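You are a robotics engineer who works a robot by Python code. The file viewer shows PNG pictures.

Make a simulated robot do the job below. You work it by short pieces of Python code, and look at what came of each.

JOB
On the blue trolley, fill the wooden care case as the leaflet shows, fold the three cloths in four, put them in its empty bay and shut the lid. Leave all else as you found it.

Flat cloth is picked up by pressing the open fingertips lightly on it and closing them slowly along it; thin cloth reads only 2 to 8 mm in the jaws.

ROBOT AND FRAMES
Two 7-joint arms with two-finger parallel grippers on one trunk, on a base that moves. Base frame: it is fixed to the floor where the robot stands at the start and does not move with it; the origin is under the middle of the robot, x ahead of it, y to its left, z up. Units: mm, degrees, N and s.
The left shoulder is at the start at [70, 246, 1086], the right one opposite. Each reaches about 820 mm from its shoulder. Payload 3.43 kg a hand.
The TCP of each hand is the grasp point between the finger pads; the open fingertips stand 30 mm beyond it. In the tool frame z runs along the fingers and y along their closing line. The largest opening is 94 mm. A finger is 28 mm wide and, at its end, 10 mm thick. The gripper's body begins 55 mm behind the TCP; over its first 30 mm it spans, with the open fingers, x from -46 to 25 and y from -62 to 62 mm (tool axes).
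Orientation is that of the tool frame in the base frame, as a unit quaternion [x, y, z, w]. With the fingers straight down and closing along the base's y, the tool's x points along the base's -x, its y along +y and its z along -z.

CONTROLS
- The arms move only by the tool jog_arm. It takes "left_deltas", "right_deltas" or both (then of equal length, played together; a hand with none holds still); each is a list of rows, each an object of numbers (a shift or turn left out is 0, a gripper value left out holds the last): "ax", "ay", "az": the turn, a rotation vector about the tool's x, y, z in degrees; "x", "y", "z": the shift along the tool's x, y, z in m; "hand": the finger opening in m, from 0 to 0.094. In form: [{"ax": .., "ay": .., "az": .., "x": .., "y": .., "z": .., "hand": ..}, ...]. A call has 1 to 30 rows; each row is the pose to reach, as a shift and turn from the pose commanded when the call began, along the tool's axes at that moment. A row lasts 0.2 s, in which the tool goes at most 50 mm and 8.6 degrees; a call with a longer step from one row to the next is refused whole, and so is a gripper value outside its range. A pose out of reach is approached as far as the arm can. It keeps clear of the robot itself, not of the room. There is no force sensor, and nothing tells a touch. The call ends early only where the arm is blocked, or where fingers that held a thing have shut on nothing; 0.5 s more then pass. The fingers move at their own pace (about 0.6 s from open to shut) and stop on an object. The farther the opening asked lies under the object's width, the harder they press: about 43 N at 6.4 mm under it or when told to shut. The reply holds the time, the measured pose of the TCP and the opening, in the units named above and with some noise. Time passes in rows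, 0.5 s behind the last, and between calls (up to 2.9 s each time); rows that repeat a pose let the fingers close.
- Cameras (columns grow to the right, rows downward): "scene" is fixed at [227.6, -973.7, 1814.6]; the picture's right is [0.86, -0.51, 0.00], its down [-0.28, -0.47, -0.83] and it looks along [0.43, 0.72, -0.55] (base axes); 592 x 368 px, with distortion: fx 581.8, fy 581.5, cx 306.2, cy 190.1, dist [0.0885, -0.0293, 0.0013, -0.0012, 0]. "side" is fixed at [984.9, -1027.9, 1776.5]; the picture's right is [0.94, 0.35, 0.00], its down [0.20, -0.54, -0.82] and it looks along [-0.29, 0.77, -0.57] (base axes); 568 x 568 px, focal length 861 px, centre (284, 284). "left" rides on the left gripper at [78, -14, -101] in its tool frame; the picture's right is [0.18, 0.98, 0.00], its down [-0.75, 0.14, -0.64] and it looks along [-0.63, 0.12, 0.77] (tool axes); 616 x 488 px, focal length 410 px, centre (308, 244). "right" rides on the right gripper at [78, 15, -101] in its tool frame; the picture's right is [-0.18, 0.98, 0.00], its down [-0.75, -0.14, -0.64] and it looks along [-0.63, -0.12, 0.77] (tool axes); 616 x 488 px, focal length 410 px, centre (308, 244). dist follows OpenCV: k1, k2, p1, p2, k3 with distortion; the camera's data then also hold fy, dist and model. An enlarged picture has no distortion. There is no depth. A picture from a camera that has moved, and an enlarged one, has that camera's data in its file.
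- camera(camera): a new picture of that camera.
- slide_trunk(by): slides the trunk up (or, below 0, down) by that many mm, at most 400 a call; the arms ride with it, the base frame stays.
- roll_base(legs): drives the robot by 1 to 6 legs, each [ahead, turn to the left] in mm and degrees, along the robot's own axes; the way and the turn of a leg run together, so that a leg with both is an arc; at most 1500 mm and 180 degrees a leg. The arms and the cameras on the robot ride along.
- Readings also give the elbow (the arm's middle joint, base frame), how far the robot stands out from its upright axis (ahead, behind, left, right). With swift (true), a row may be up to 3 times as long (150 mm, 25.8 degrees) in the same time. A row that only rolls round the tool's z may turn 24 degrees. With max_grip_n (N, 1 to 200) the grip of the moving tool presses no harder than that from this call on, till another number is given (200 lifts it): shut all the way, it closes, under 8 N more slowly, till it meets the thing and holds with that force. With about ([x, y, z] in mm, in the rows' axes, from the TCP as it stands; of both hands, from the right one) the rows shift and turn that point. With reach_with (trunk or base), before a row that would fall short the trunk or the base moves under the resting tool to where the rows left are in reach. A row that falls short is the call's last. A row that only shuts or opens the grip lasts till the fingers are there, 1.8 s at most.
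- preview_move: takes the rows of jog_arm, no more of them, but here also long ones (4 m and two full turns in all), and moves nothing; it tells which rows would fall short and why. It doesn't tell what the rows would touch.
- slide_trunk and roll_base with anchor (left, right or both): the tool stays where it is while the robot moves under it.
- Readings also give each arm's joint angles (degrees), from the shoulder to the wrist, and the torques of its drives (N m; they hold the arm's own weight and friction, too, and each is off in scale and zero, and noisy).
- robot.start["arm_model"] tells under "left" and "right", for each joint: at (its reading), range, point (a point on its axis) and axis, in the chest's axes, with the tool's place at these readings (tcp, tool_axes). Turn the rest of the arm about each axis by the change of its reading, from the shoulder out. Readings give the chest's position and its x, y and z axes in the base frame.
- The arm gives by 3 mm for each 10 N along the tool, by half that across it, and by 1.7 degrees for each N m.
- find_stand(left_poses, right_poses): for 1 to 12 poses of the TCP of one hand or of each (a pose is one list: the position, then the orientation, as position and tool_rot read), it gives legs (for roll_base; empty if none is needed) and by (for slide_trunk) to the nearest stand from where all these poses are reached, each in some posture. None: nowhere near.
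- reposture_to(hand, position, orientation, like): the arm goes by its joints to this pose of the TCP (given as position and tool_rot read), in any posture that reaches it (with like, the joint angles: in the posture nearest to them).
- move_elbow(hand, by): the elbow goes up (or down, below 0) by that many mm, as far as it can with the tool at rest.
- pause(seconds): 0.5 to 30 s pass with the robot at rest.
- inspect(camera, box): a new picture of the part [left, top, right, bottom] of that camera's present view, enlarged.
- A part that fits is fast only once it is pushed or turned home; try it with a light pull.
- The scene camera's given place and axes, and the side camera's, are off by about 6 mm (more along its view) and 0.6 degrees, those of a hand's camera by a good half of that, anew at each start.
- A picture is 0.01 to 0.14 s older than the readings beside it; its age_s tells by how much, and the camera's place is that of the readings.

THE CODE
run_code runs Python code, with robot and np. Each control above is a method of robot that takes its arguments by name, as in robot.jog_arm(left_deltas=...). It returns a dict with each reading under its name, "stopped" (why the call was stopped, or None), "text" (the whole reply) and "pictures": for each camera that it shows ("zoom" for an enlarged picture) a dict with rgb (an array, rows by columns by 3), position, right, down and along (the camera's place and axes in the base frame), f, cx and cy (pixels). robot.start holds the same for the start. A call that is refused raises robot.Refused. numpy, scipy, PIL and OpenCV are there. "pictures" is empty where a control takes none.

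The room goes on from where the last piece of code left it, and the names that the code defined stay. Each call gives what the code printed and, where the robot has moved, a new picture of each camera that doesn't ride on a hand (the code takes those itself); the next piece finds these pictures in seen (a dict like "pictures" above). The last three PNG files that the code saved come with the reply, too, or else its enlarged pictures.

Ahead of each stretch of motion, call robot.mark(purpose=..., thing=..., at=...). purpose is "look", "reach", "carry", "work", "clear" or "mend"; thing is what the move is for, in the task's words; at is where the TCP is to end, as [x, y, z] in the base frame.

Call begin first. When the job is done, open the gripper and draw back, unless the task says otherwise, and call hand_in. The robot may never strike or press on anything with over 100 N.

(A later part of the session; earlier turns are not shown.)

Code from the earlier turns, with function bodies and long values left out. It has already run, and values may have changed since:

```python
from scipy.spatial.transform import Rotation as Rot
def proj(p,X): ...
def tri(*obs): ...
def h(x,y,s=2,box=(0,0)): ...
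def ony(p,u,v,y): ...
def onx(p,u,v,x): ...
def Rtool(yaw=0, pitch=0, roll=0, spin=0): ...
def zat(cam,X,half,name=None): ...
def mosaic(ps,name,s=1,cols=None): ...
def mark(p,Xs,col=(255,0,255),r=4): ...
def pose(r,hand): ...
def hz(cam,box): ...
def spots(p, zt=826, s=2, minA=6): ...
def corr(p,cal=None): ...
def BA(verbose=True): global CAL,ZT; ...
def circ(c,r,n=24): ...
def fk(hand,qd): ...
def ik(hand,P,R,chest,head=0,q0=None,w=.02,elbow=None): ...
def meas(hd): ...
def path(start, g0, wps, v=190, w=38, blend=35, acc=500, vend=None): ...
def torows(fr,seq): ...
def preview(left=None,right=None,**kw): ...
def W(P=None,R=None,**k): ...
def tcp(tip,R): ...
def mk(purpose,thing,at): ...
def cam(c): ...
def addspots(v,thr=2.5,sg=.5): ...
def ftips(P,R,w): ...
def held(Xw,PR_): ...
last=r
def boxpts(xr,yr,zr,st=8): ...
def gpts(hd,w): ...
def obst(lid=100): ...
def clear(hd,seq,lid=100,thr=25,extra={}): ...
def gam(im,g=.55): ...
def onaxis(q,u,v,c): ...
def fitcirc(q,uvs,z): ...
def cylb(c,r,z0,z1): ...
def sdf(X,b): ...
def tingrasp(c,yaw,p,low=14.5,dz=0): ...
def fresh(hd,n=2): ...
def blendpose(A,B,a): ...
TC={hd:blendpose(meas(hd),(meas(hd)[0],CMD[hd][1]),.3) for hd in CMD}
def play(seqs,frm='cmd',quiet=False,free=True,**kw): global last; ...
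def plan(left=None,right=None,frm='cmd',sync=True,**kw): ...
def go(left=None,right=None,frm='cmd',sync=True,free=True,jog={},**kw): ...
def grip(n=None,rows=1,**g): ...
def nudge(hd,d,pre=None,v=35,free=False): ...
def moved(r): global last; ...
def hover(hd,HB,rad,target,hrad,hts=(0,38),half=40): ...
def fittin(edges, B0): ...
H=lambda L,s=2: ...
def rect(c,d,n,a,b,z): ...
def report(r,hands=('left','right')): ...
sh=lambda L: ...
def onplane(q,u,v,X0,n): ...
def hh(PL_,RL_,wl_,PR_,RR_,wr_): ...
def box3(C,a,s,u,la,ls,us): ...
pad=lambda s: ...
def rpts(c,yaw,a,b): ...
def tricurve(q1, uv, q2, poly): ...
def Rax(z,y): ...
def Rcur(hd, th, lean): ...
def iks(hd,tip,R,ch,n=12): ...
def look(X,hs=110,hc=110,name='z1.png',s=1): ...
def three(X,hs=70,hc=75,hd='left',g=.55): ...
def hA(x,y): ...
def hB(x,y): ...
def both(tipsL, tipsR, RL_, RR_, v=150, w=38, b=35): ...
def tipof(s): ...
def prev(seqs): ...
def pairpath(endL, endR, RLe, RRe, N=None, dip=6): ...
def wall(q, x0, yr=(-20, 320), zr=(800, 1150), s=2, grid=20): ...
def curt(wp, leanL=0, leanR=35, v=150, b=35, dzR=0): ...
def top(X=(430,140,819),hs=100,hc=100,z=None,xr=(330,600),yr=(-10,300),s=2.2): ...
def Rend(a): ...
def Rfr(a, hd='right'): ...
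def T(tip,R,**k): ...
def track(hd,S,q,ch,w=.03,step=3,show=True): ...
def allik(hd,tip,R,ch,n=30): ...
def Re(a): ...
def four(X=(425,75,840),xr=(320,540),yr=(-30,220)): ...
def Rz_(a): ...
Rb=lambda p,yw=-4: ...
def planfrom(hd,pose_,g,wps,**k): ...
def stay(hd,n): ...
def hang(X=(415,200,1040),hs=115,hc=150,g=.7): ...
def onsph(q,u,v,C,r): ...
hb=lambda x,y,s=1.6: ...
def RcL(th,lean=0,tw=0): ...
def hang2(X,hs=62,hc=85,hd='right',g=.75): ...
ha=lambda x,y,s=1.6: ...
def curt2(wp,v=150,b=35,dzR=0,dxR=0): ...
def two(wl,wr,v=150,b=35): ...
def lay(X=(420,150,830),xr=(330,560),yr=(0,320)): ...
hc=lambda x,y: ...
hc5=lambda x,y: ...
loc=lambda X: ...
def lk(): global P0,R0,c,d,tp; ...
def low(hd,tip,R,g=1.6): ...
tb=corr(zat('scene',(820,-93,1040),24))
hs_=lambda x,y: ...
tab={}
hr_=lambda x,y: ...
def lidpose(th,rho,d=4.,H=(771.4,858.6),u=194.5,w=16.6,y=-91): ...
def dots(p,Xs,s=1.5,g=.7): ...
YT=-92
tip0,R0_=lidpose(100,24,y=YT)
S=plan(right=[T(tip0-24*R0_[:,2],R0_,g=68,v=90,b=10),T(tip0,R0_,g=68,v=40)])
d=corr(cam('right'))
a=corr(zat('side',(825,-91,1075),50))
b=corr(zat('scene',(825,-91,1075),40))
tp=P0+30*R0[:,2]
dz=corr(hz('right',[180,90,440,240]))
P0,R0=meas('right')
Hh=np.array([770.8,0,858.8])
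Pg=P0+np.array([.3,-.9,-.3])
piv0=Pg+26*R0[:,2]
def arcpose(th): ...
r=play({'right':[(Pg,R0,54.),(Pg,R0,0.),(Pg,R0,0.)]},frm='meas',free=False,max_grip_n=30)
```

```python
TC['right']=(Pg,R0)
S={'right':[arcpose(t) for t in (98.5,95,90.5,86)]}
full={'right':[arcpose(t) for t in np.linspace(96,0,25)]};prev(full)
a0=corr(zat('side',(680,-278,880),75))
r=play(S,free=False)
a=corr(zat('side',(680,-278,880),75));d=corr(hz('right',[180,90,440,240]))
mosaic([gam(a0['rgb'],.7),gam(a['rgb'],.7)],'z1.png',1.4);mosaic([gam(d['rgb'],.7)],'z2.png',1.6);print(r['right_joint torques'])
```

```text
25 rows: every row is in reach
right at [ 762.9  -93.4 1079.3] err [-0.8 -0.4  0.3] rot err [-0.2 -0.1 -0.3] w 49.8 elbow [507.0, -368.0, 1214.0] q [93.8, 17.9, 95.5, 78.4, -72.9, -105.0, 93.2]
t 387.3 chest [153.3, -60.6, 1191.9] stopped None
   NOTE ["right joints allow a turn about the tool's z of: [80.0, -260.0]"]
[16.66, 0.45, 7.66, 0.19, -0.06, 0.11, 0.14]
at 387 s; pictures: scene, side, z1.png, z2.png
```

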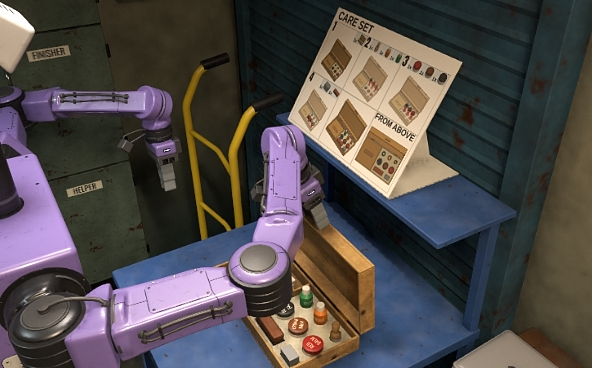

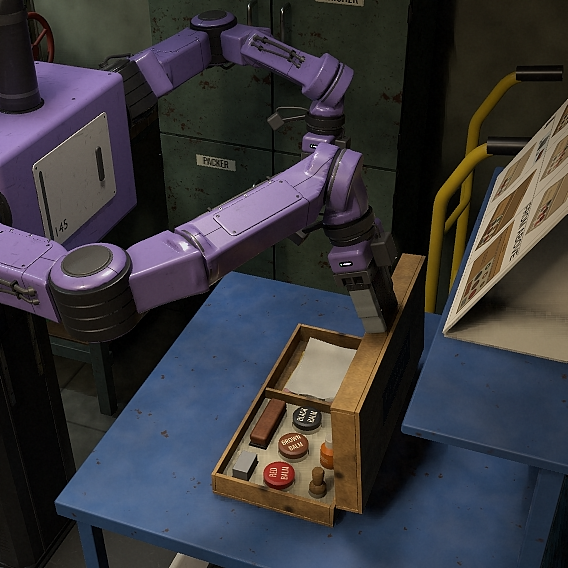

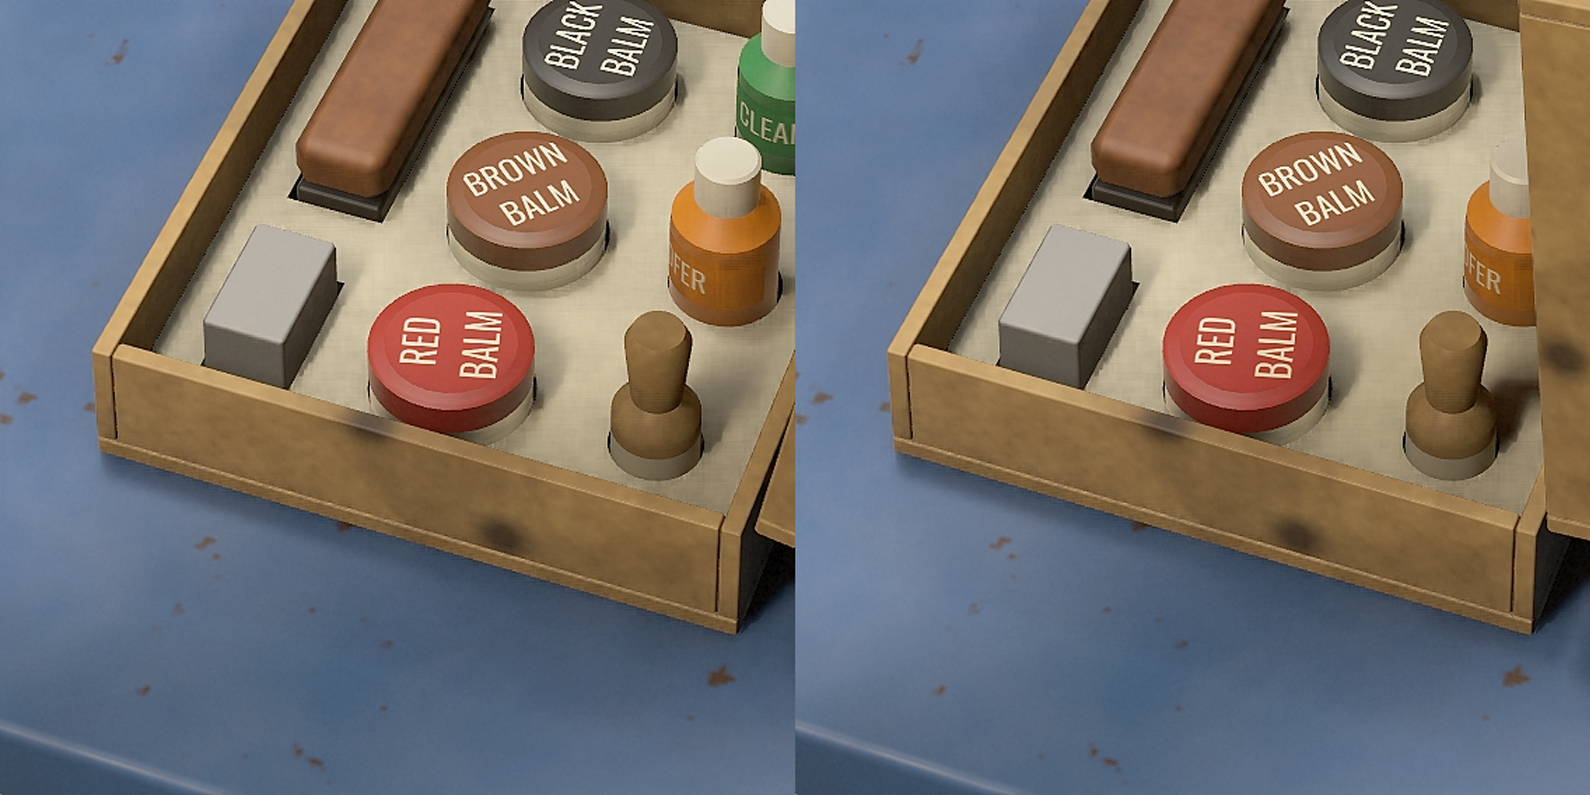

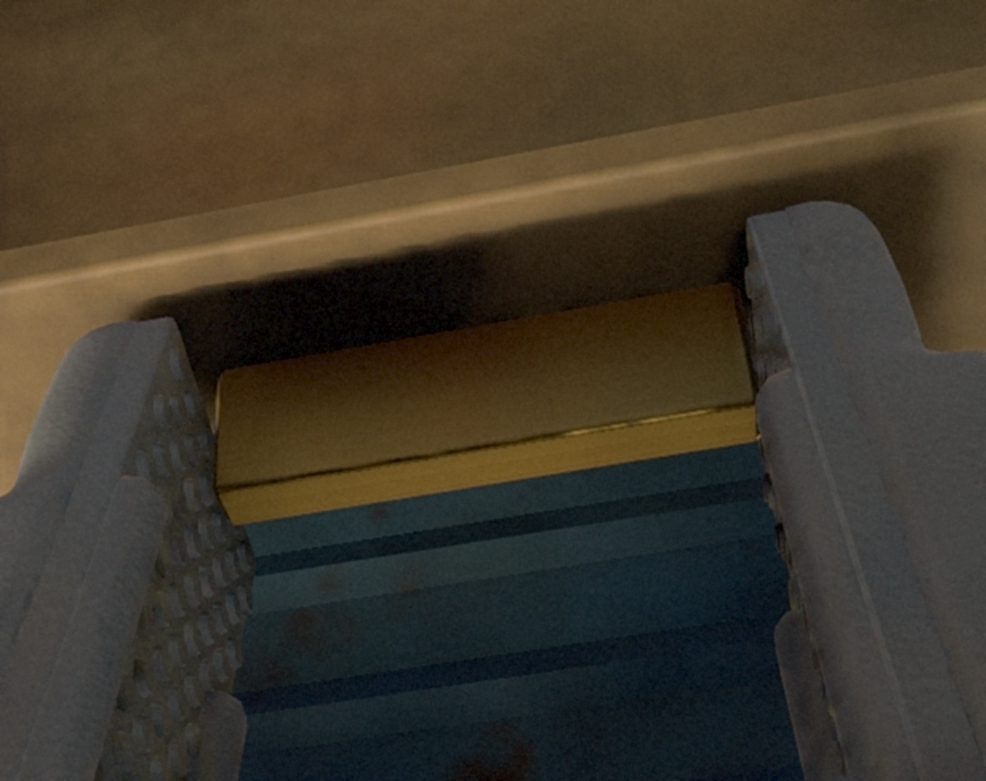

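```python
S={'right':[arcpose(t) for t in (84,79,72,65,58,51,44,37,30,23.5,18,13.5,10)]}
r=play(S,free=False)
a=corr(zat('side',(660,-200,880),95));d=corr(cam('right'));b=corr(zat('scene',(640,-150,880),80))
mosaic([gam(a['rgb'],.7),gam(b['rgb'],.8)],'z1.png',1.5);mosaic([gam(d['rgb'],.6)],'z2.png',2);print(r['right_joint torques'])
```

```text
right at [558.7 -94.7 922.5] err [-0.6  0.1  0.2] rot err [ 0.  -0.   0.1] w 49.8 elbow [491.0, -401.0, 1132.0] q [79.5, 24.0, 63.9, 129.4, -128.3, -121.5, 157.2]
t 390.3 chest [153.0, -60.2, 1194.8] stopped None
   NOTE ["right joints allow a turn about the tool's z of: [60.0, -250.0]"]
[11.18, 0.74, 6.89, 2.43, -0.59, -0.64, -0.03]
at 390 s; pictures: scene, side, z1.png, z2.png
```

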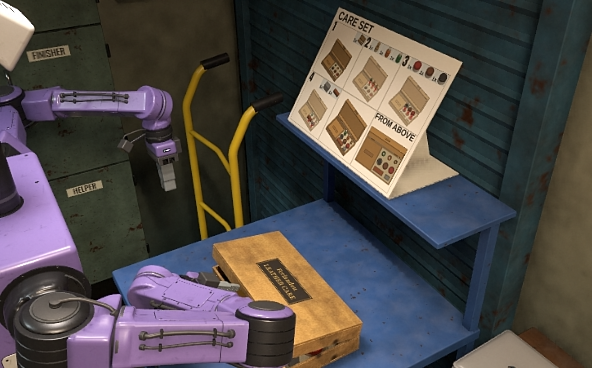

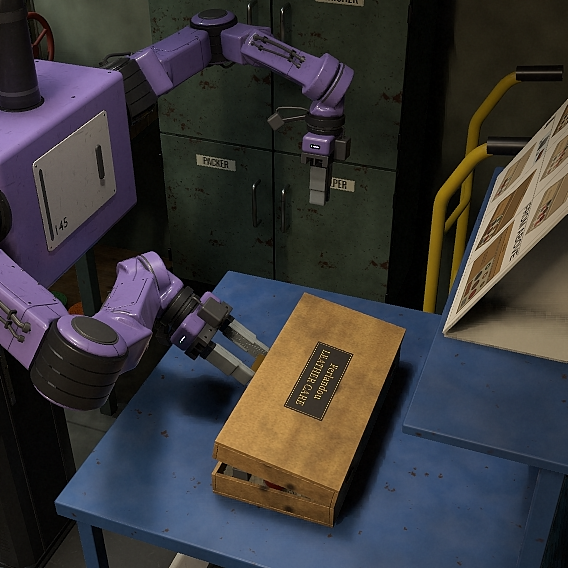

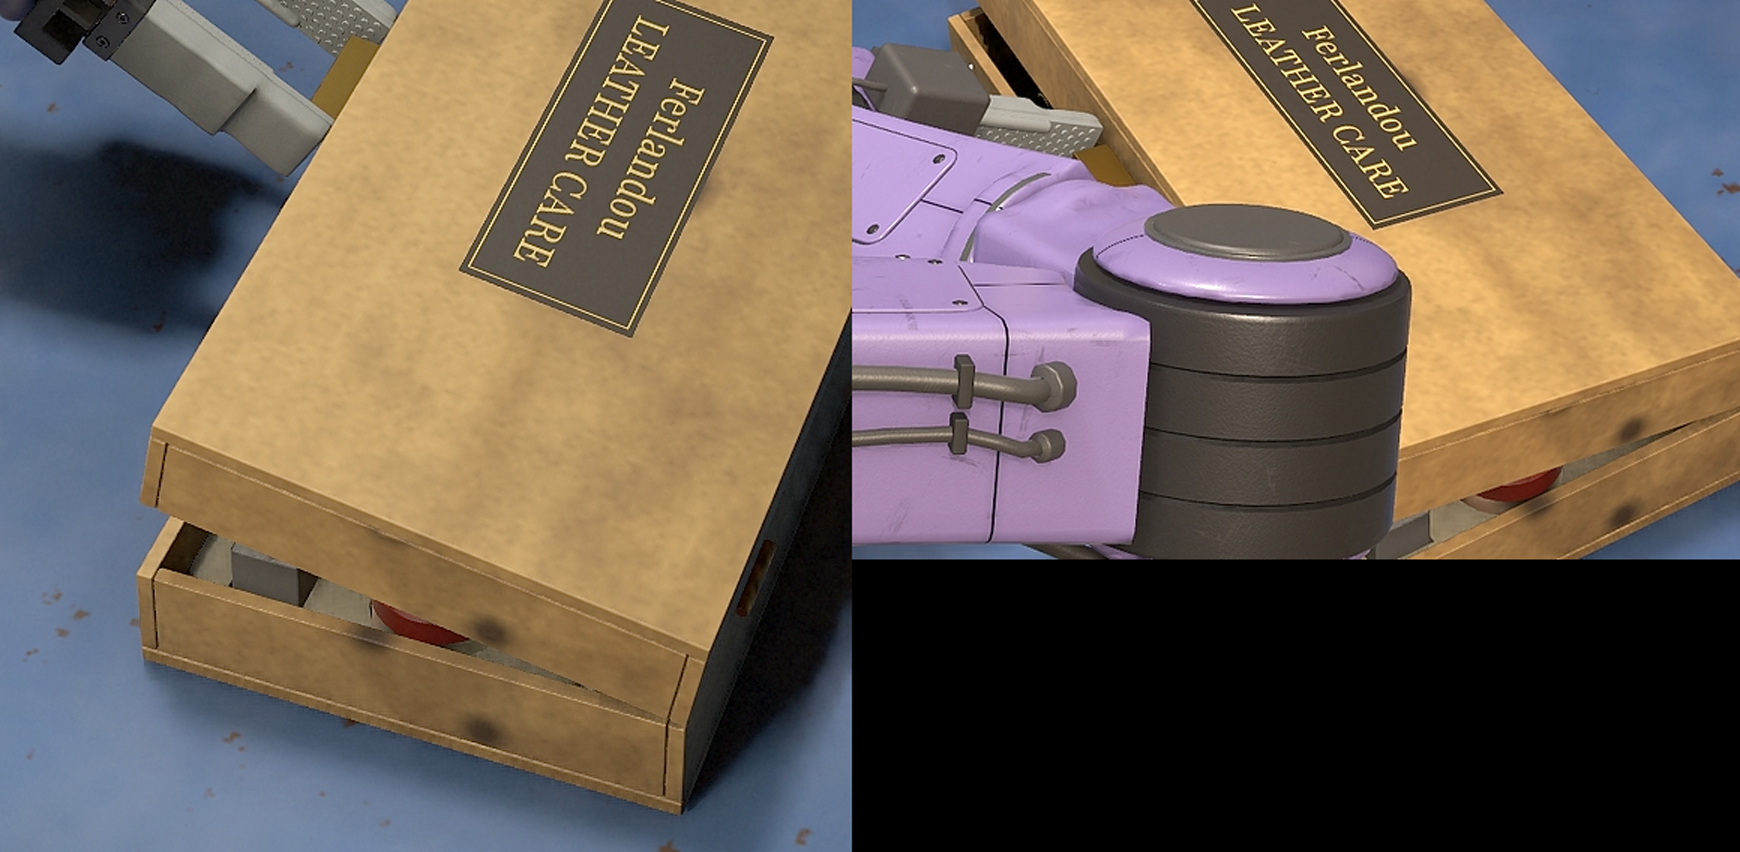

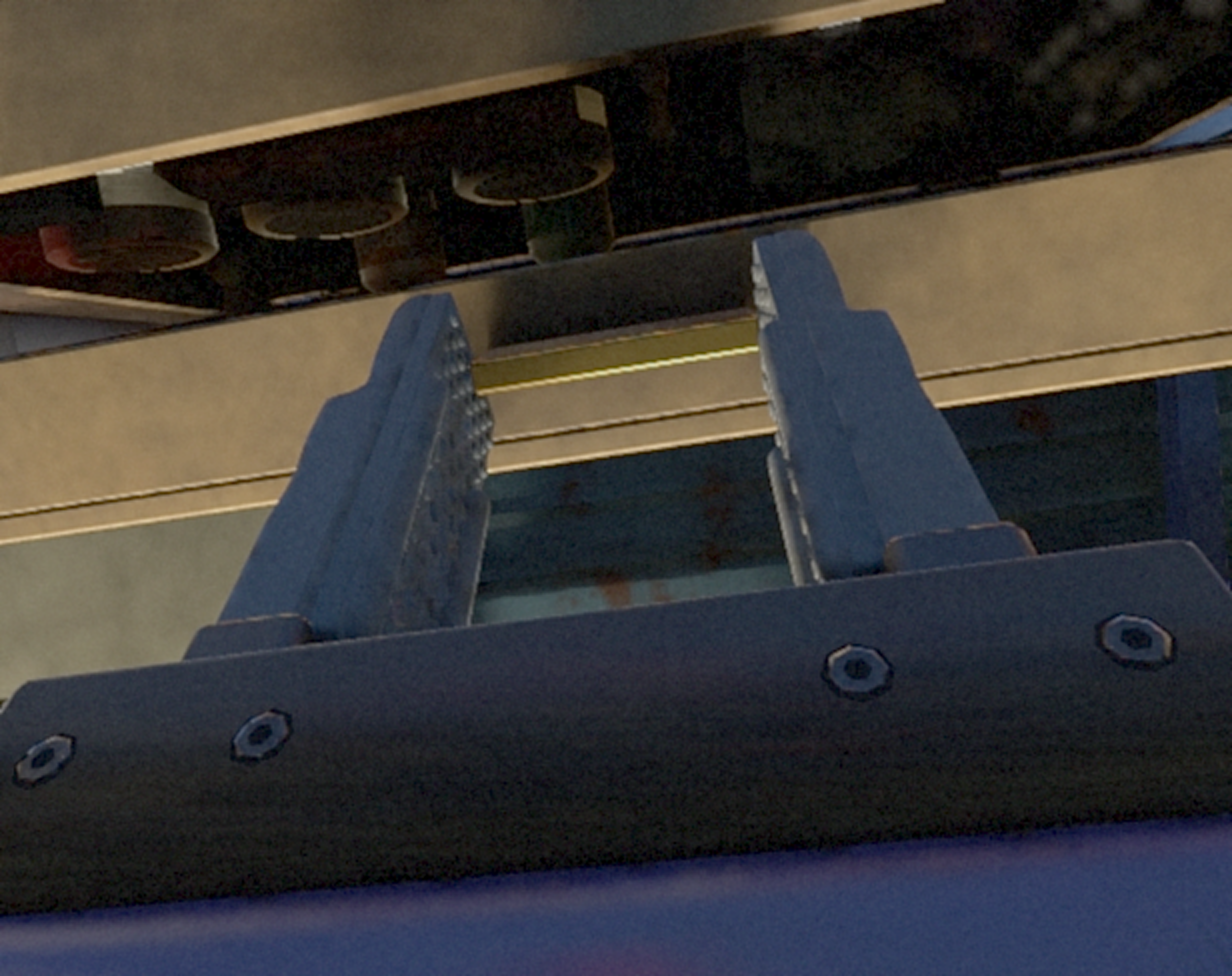

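```python
S={'right':[arcpose(t) for t in (7.5,4.5,2,.5,-.4)]}
r=play(S,free=False)
a=corr(zat('side',(660,-278,860),62));d=corr(cam('right'))
mosaic([gam(a['rgb'],.7),gam(d['rgb'],.6)],'z1.png',1.6);print(r['right_joint torques'])
```

```text
right at [552.1 -94.7 887.8] err [-0.3  0.1  2.5] rot err [-0.  -0.4  0.2] w 49.8 elbow [488.0, -387.0, 1106.0] q [74.8, 20.8, 58.0, 124.6, -136.8, -125.0, 163.3]
t 391.6 chest [152.3, -60.2, 1195.0] stopped None
   NOTE ["right joints allow a turn about the tool's z of: [40.0, -210.0]"]
[6.96, -0.35, 3.28, 2.98, 0.57, 0.48, 0.03]
at 392 s; pictures: scene, side, z1.png
```

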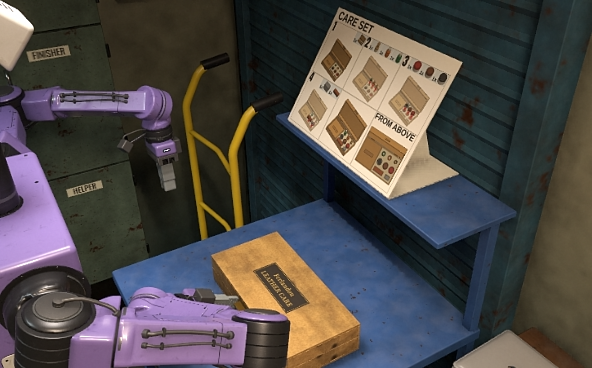

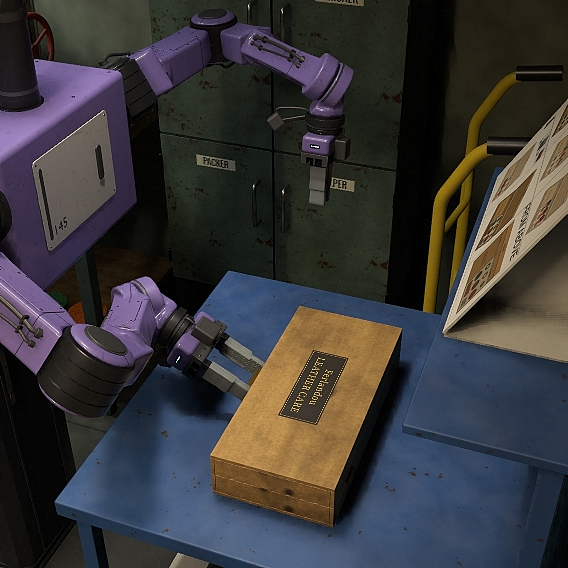

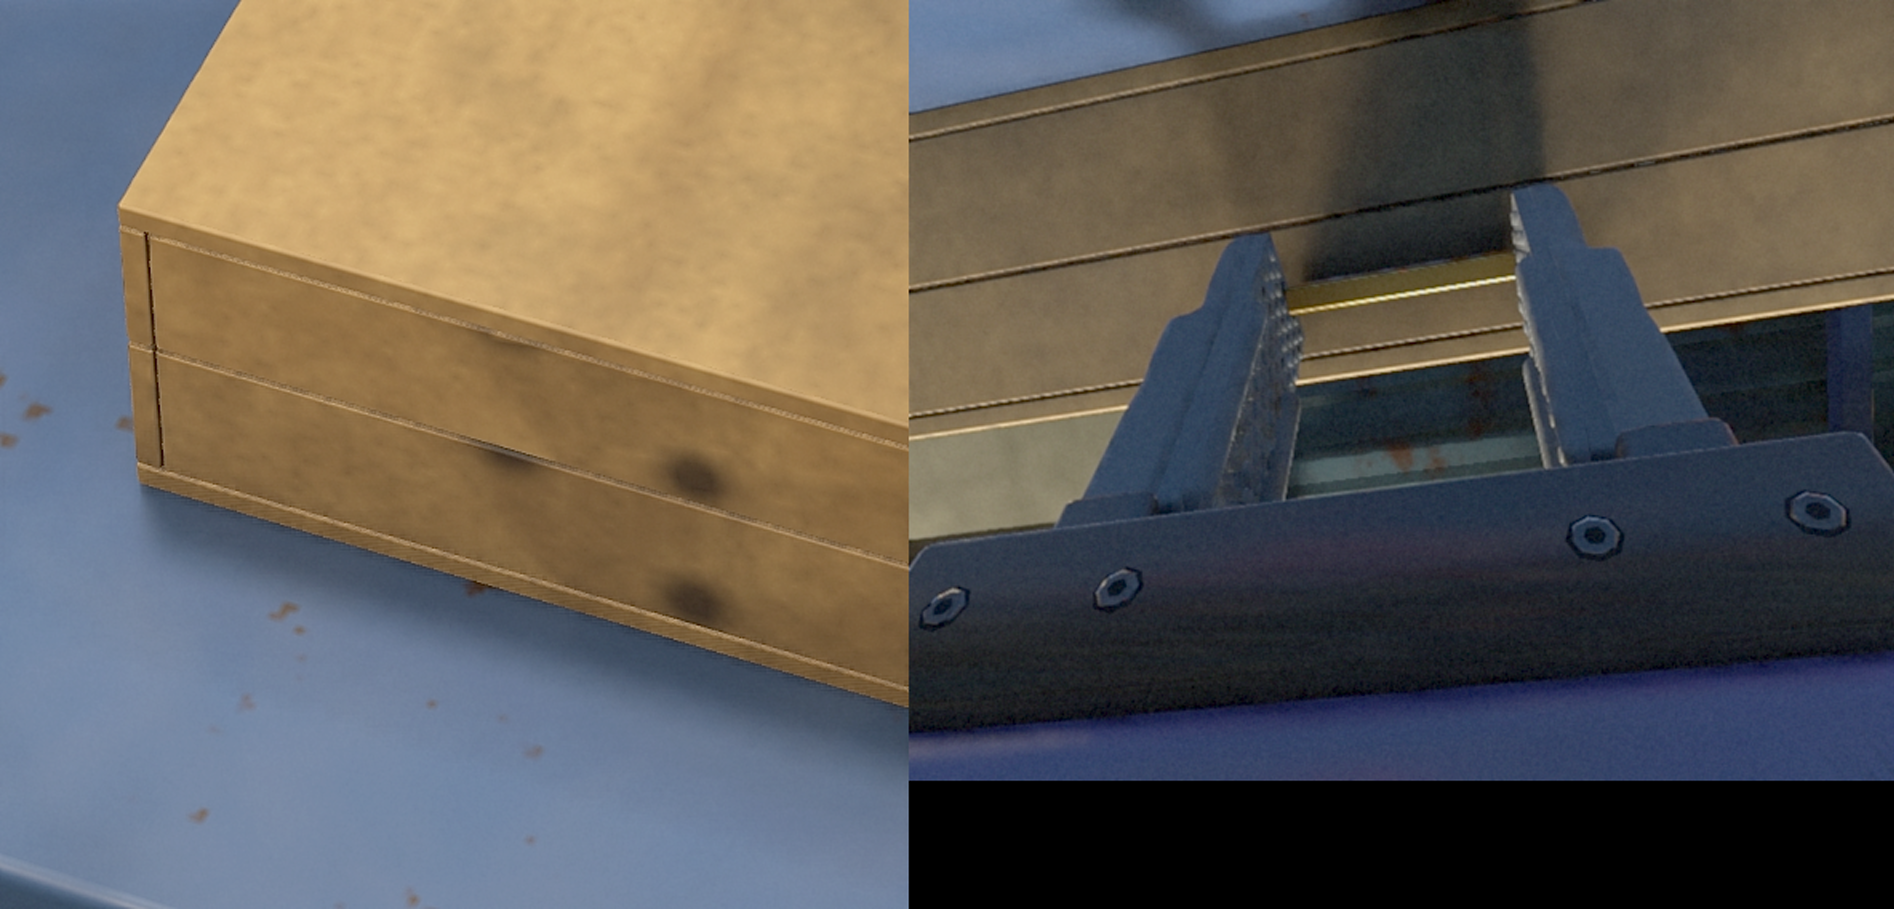

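```python
Pq,Rq=arcpose(.3)[:2];t0=tipof((Pq,Rq))
first=[(Pq,Rq,68.),(Pq,Rq,68.)]
rest=planfrom('right',(Pq,Rq),68.,[T(t0-22*Rq[:,2]+[0,0,4],Rq,g=68,v=70,b=10),T([505,-150,1020],Rtool(0,28),g=68)])
rest=rest['right'] if isinstance(rest,dict) else rest
SR=first+list(rest);SL=plan(left=[T([500,275,1020],TC['left'][1],g=50,v=60)])['left']
N=max(len(SR),len(SL));S={'right':SR+[SR[-1]]*(N-len(SR)),'left':list(SL)+[SL[-1]]*(N-len(SL))}
r_=robot.preview_move(**{hd+'_deltas':torows(TC[hd],s) for hd,s in S.items()});print(N,r_['text']);clear('right',S['right'][2:],lid=0,thr=20)
```

```text
10 right hand would fall short: row 8, 9, 10 (row 8: joint 4 at its end (1 is at the shoulder); short by 36.0 mm and 7.0 degrees; the last pose is in reach with the trunk moved by -100.0 mm; with reach_with the robot looks for a place from which the rows are in reach)
right 8 rows; near: {('fing', 'front'): (19.8, 0), ('fing', 'lid'): (6.0, 0)}
at 392 s; pictures: scene, side
```

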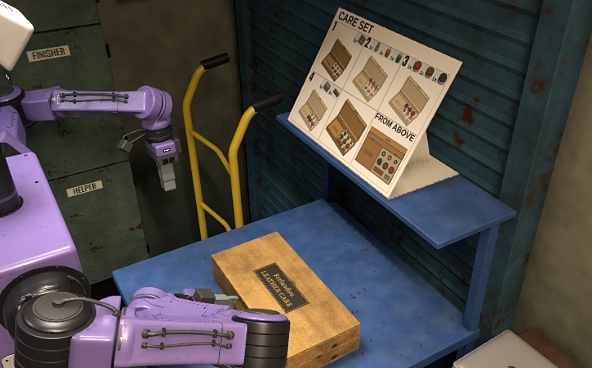

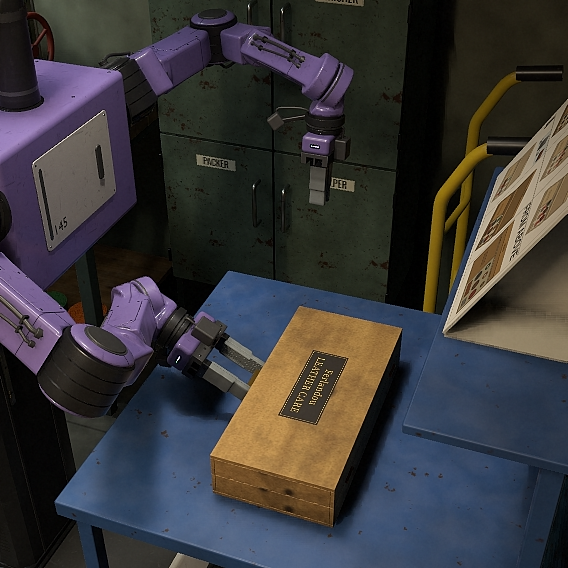

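```python
rest=planfrom('right',(Pq,Rq),68.,[T(t0-20*Rq[:,2]+[0,0,5],Rq,g=68,v=70,b=10),T([552,-95,975],Rtool(0,35),g=68)])
rest=rest['right'] if isinstance(rest,dict) else rest
SR=first+list(rest);S={'right':SR,'left':[(*TC['left'],50.)]*len(SR)}
r_=robot.preview_move(**{hd+'_deltas':torows(TC[hd],s) for hd,s in S.items()});print(len(SR),r_['text']);clear('right',SR[2:],lid=0,thr=20)
if 'every row' in r_['text']:
    mk('clear','lid of the care case',SR[-1][0]-[160,0,0])
    r=play(S,max_grip_n=200)
    if not r['stopped']:
        r=robot.roll_base(legs=[[-160,0]]);moved(r);print(r['stopped'],r['robot x, y, heading'])
    a=corr(zat('side',(660,-120,860),125));b=corr(zat('scene',(660,-120,860),105))
    mosaic([gam(a['rgb'],.75),gam(b['rgb'],.9)],'z1.png',1.5)
    mosaic([gam(cam('right')['rgb'],.8),gam(cam('left')['rgb'],.8)],'z2.png',1.4)
```

```text
9 every row is in reach
right 7 rows; near: {('fing', 'front'): (18.9, 0), ('fing', 'lid'): (5.1, 0)}
right at [534.6 -95.3 999.4] err [-0.2 -0.3 -0.2] rot err [-0.  -0.2  0.1] w 67.8 elbow [487.0, -425.0, 1167.0] q [84.4, 29.7, 86.0, 135.2, -90.7, -121.0, 145.0]
left at [ 558.9  274.8 1029.9] err [-1.5 -0.3  1. ] rot err [ 0.  -0.2  0. ] w 50.0 elbow [271.0, 473.0, 1207.0] q [120.1, 86.0, 63.1, 122.2, -46.9, -105.4, 69.2]
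t 394.0 chest [153.1, -60.6, 1194.9] stopped None
   NOTE ["left joints allow a turn about the tool's z of: [240.0, -100.0]", "right joints allow a turn about the tool's z of: [20.0, -310.0]"]
left at [ 397.1  274.9 1030.5] err [0. 0. 0.] rot err [0. 0. 0.] w 50.0 elbow [110.0, 473.0, 1207.0] q [120.1, 86.0, 63.1, 122.2, -46.9, -105.4, 69.2]
right at [ 372.7  -95.  1000. ] err [0. 0. 0.] rot err [0. 0. 0.] w 67.8 elbow [327.0, -425.0, 1167.0] q [84.5, 29.7, 85.9, 135.2, -90.7, -121.1, 145.1]
t 395.8 chest [-8.9, -60.5, 1194.9] stopped None
None [-8.5, -60.9, 0.2]
at 396 s; pictures: scene, side, z1.png, z2.png
```

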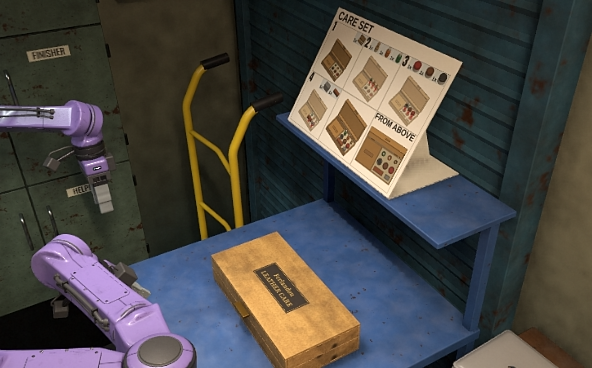

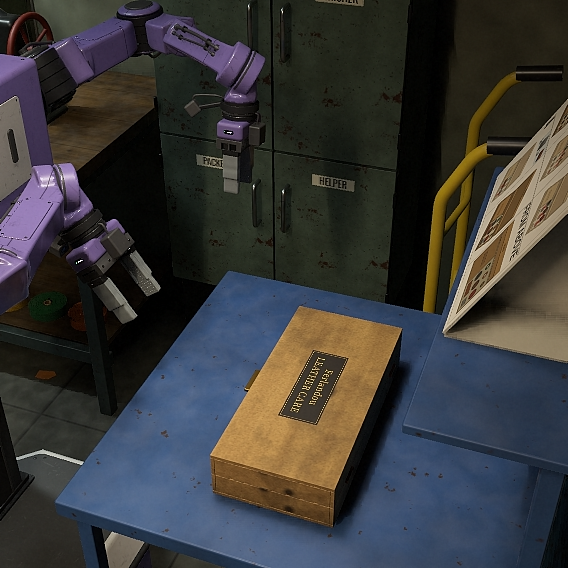

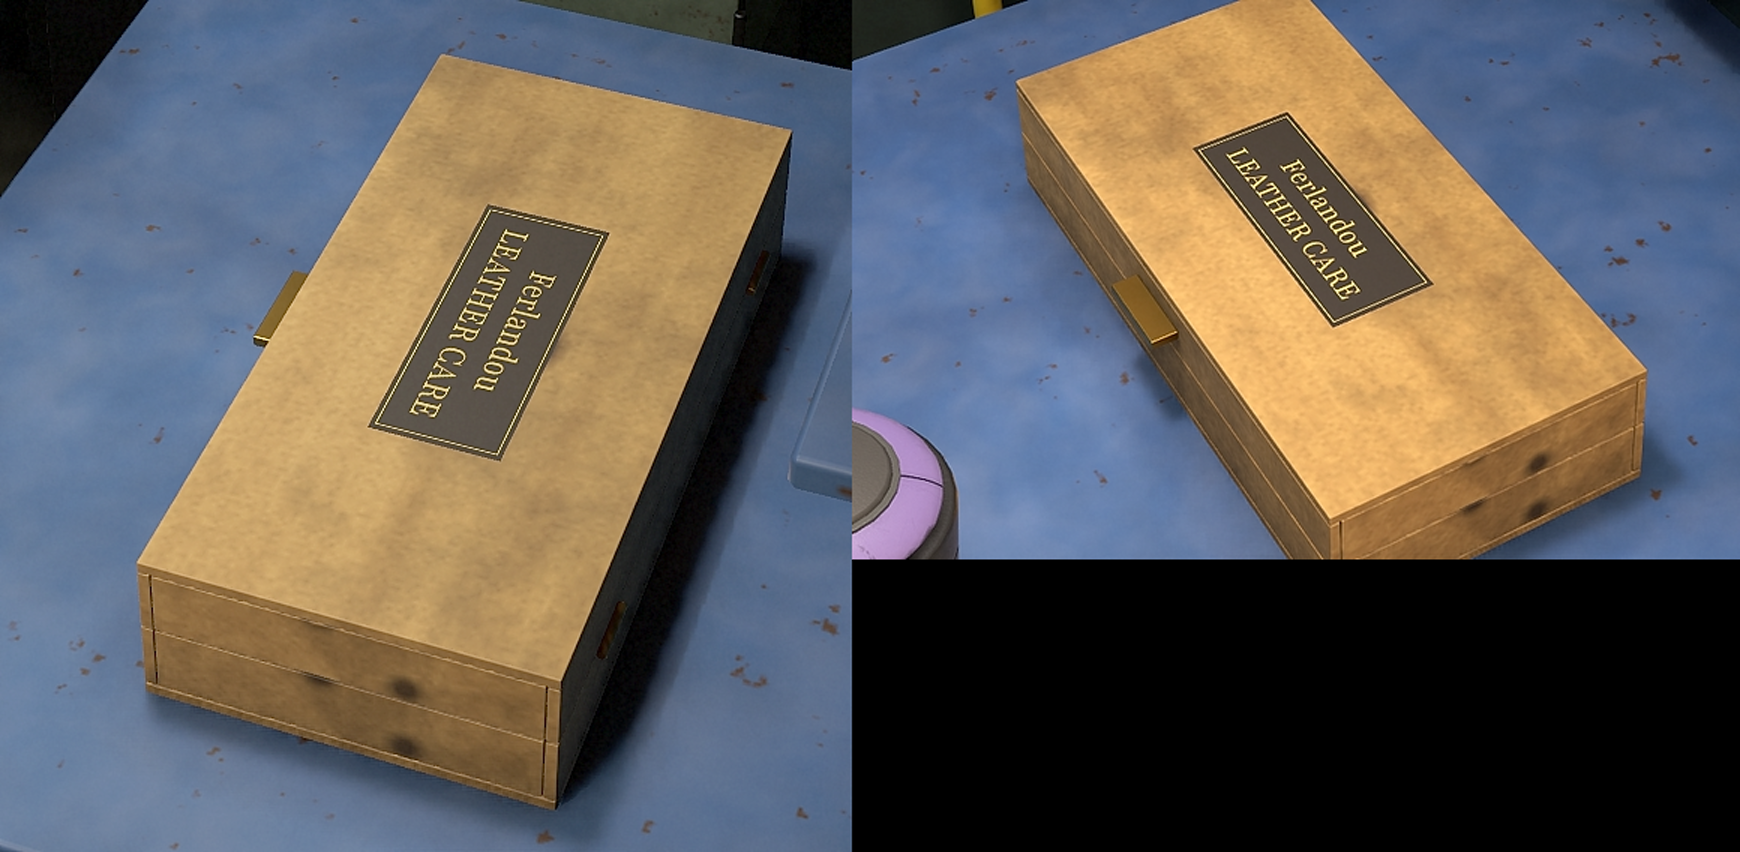

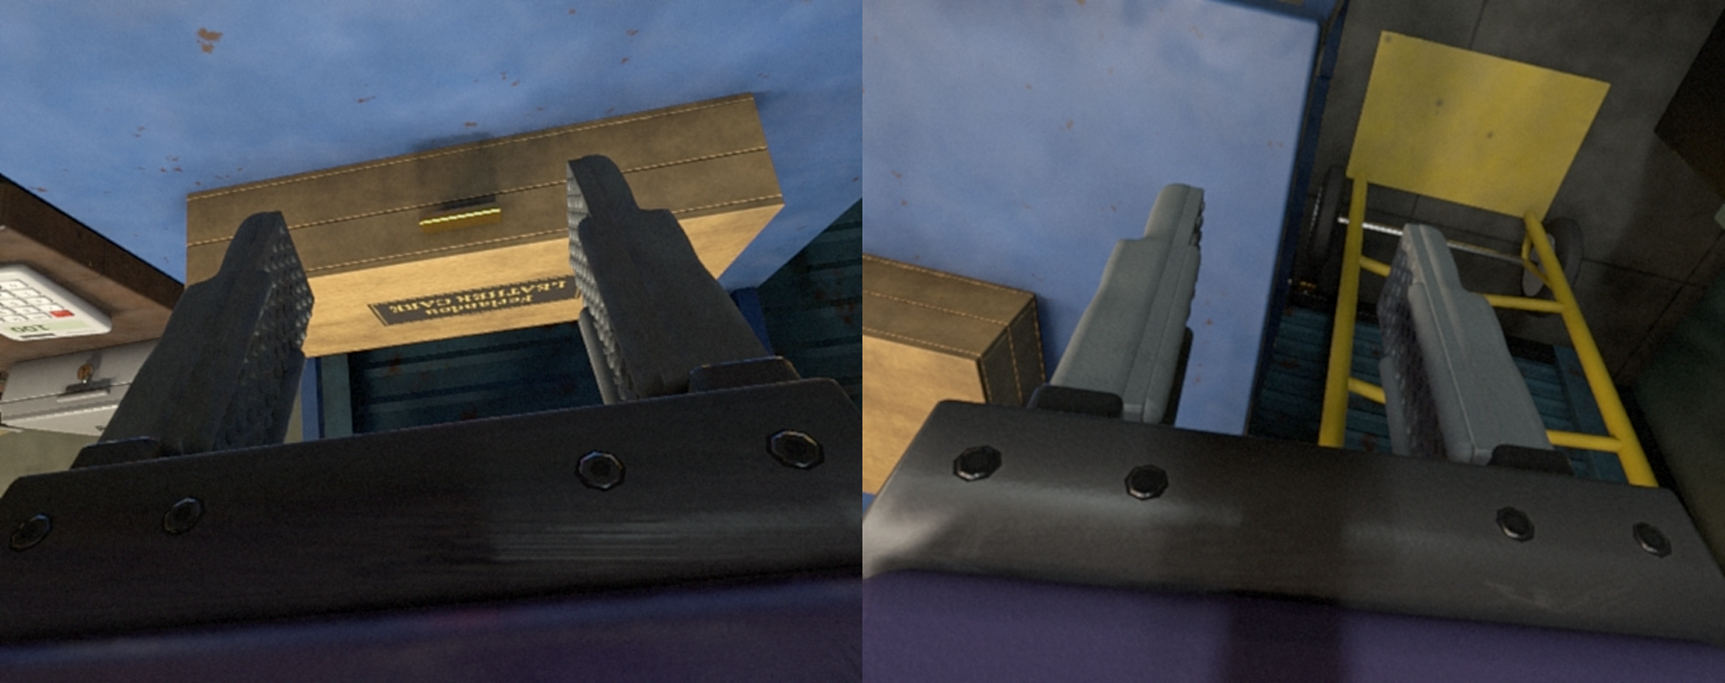

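Request:
hand_in()

```text
Handed in.
```

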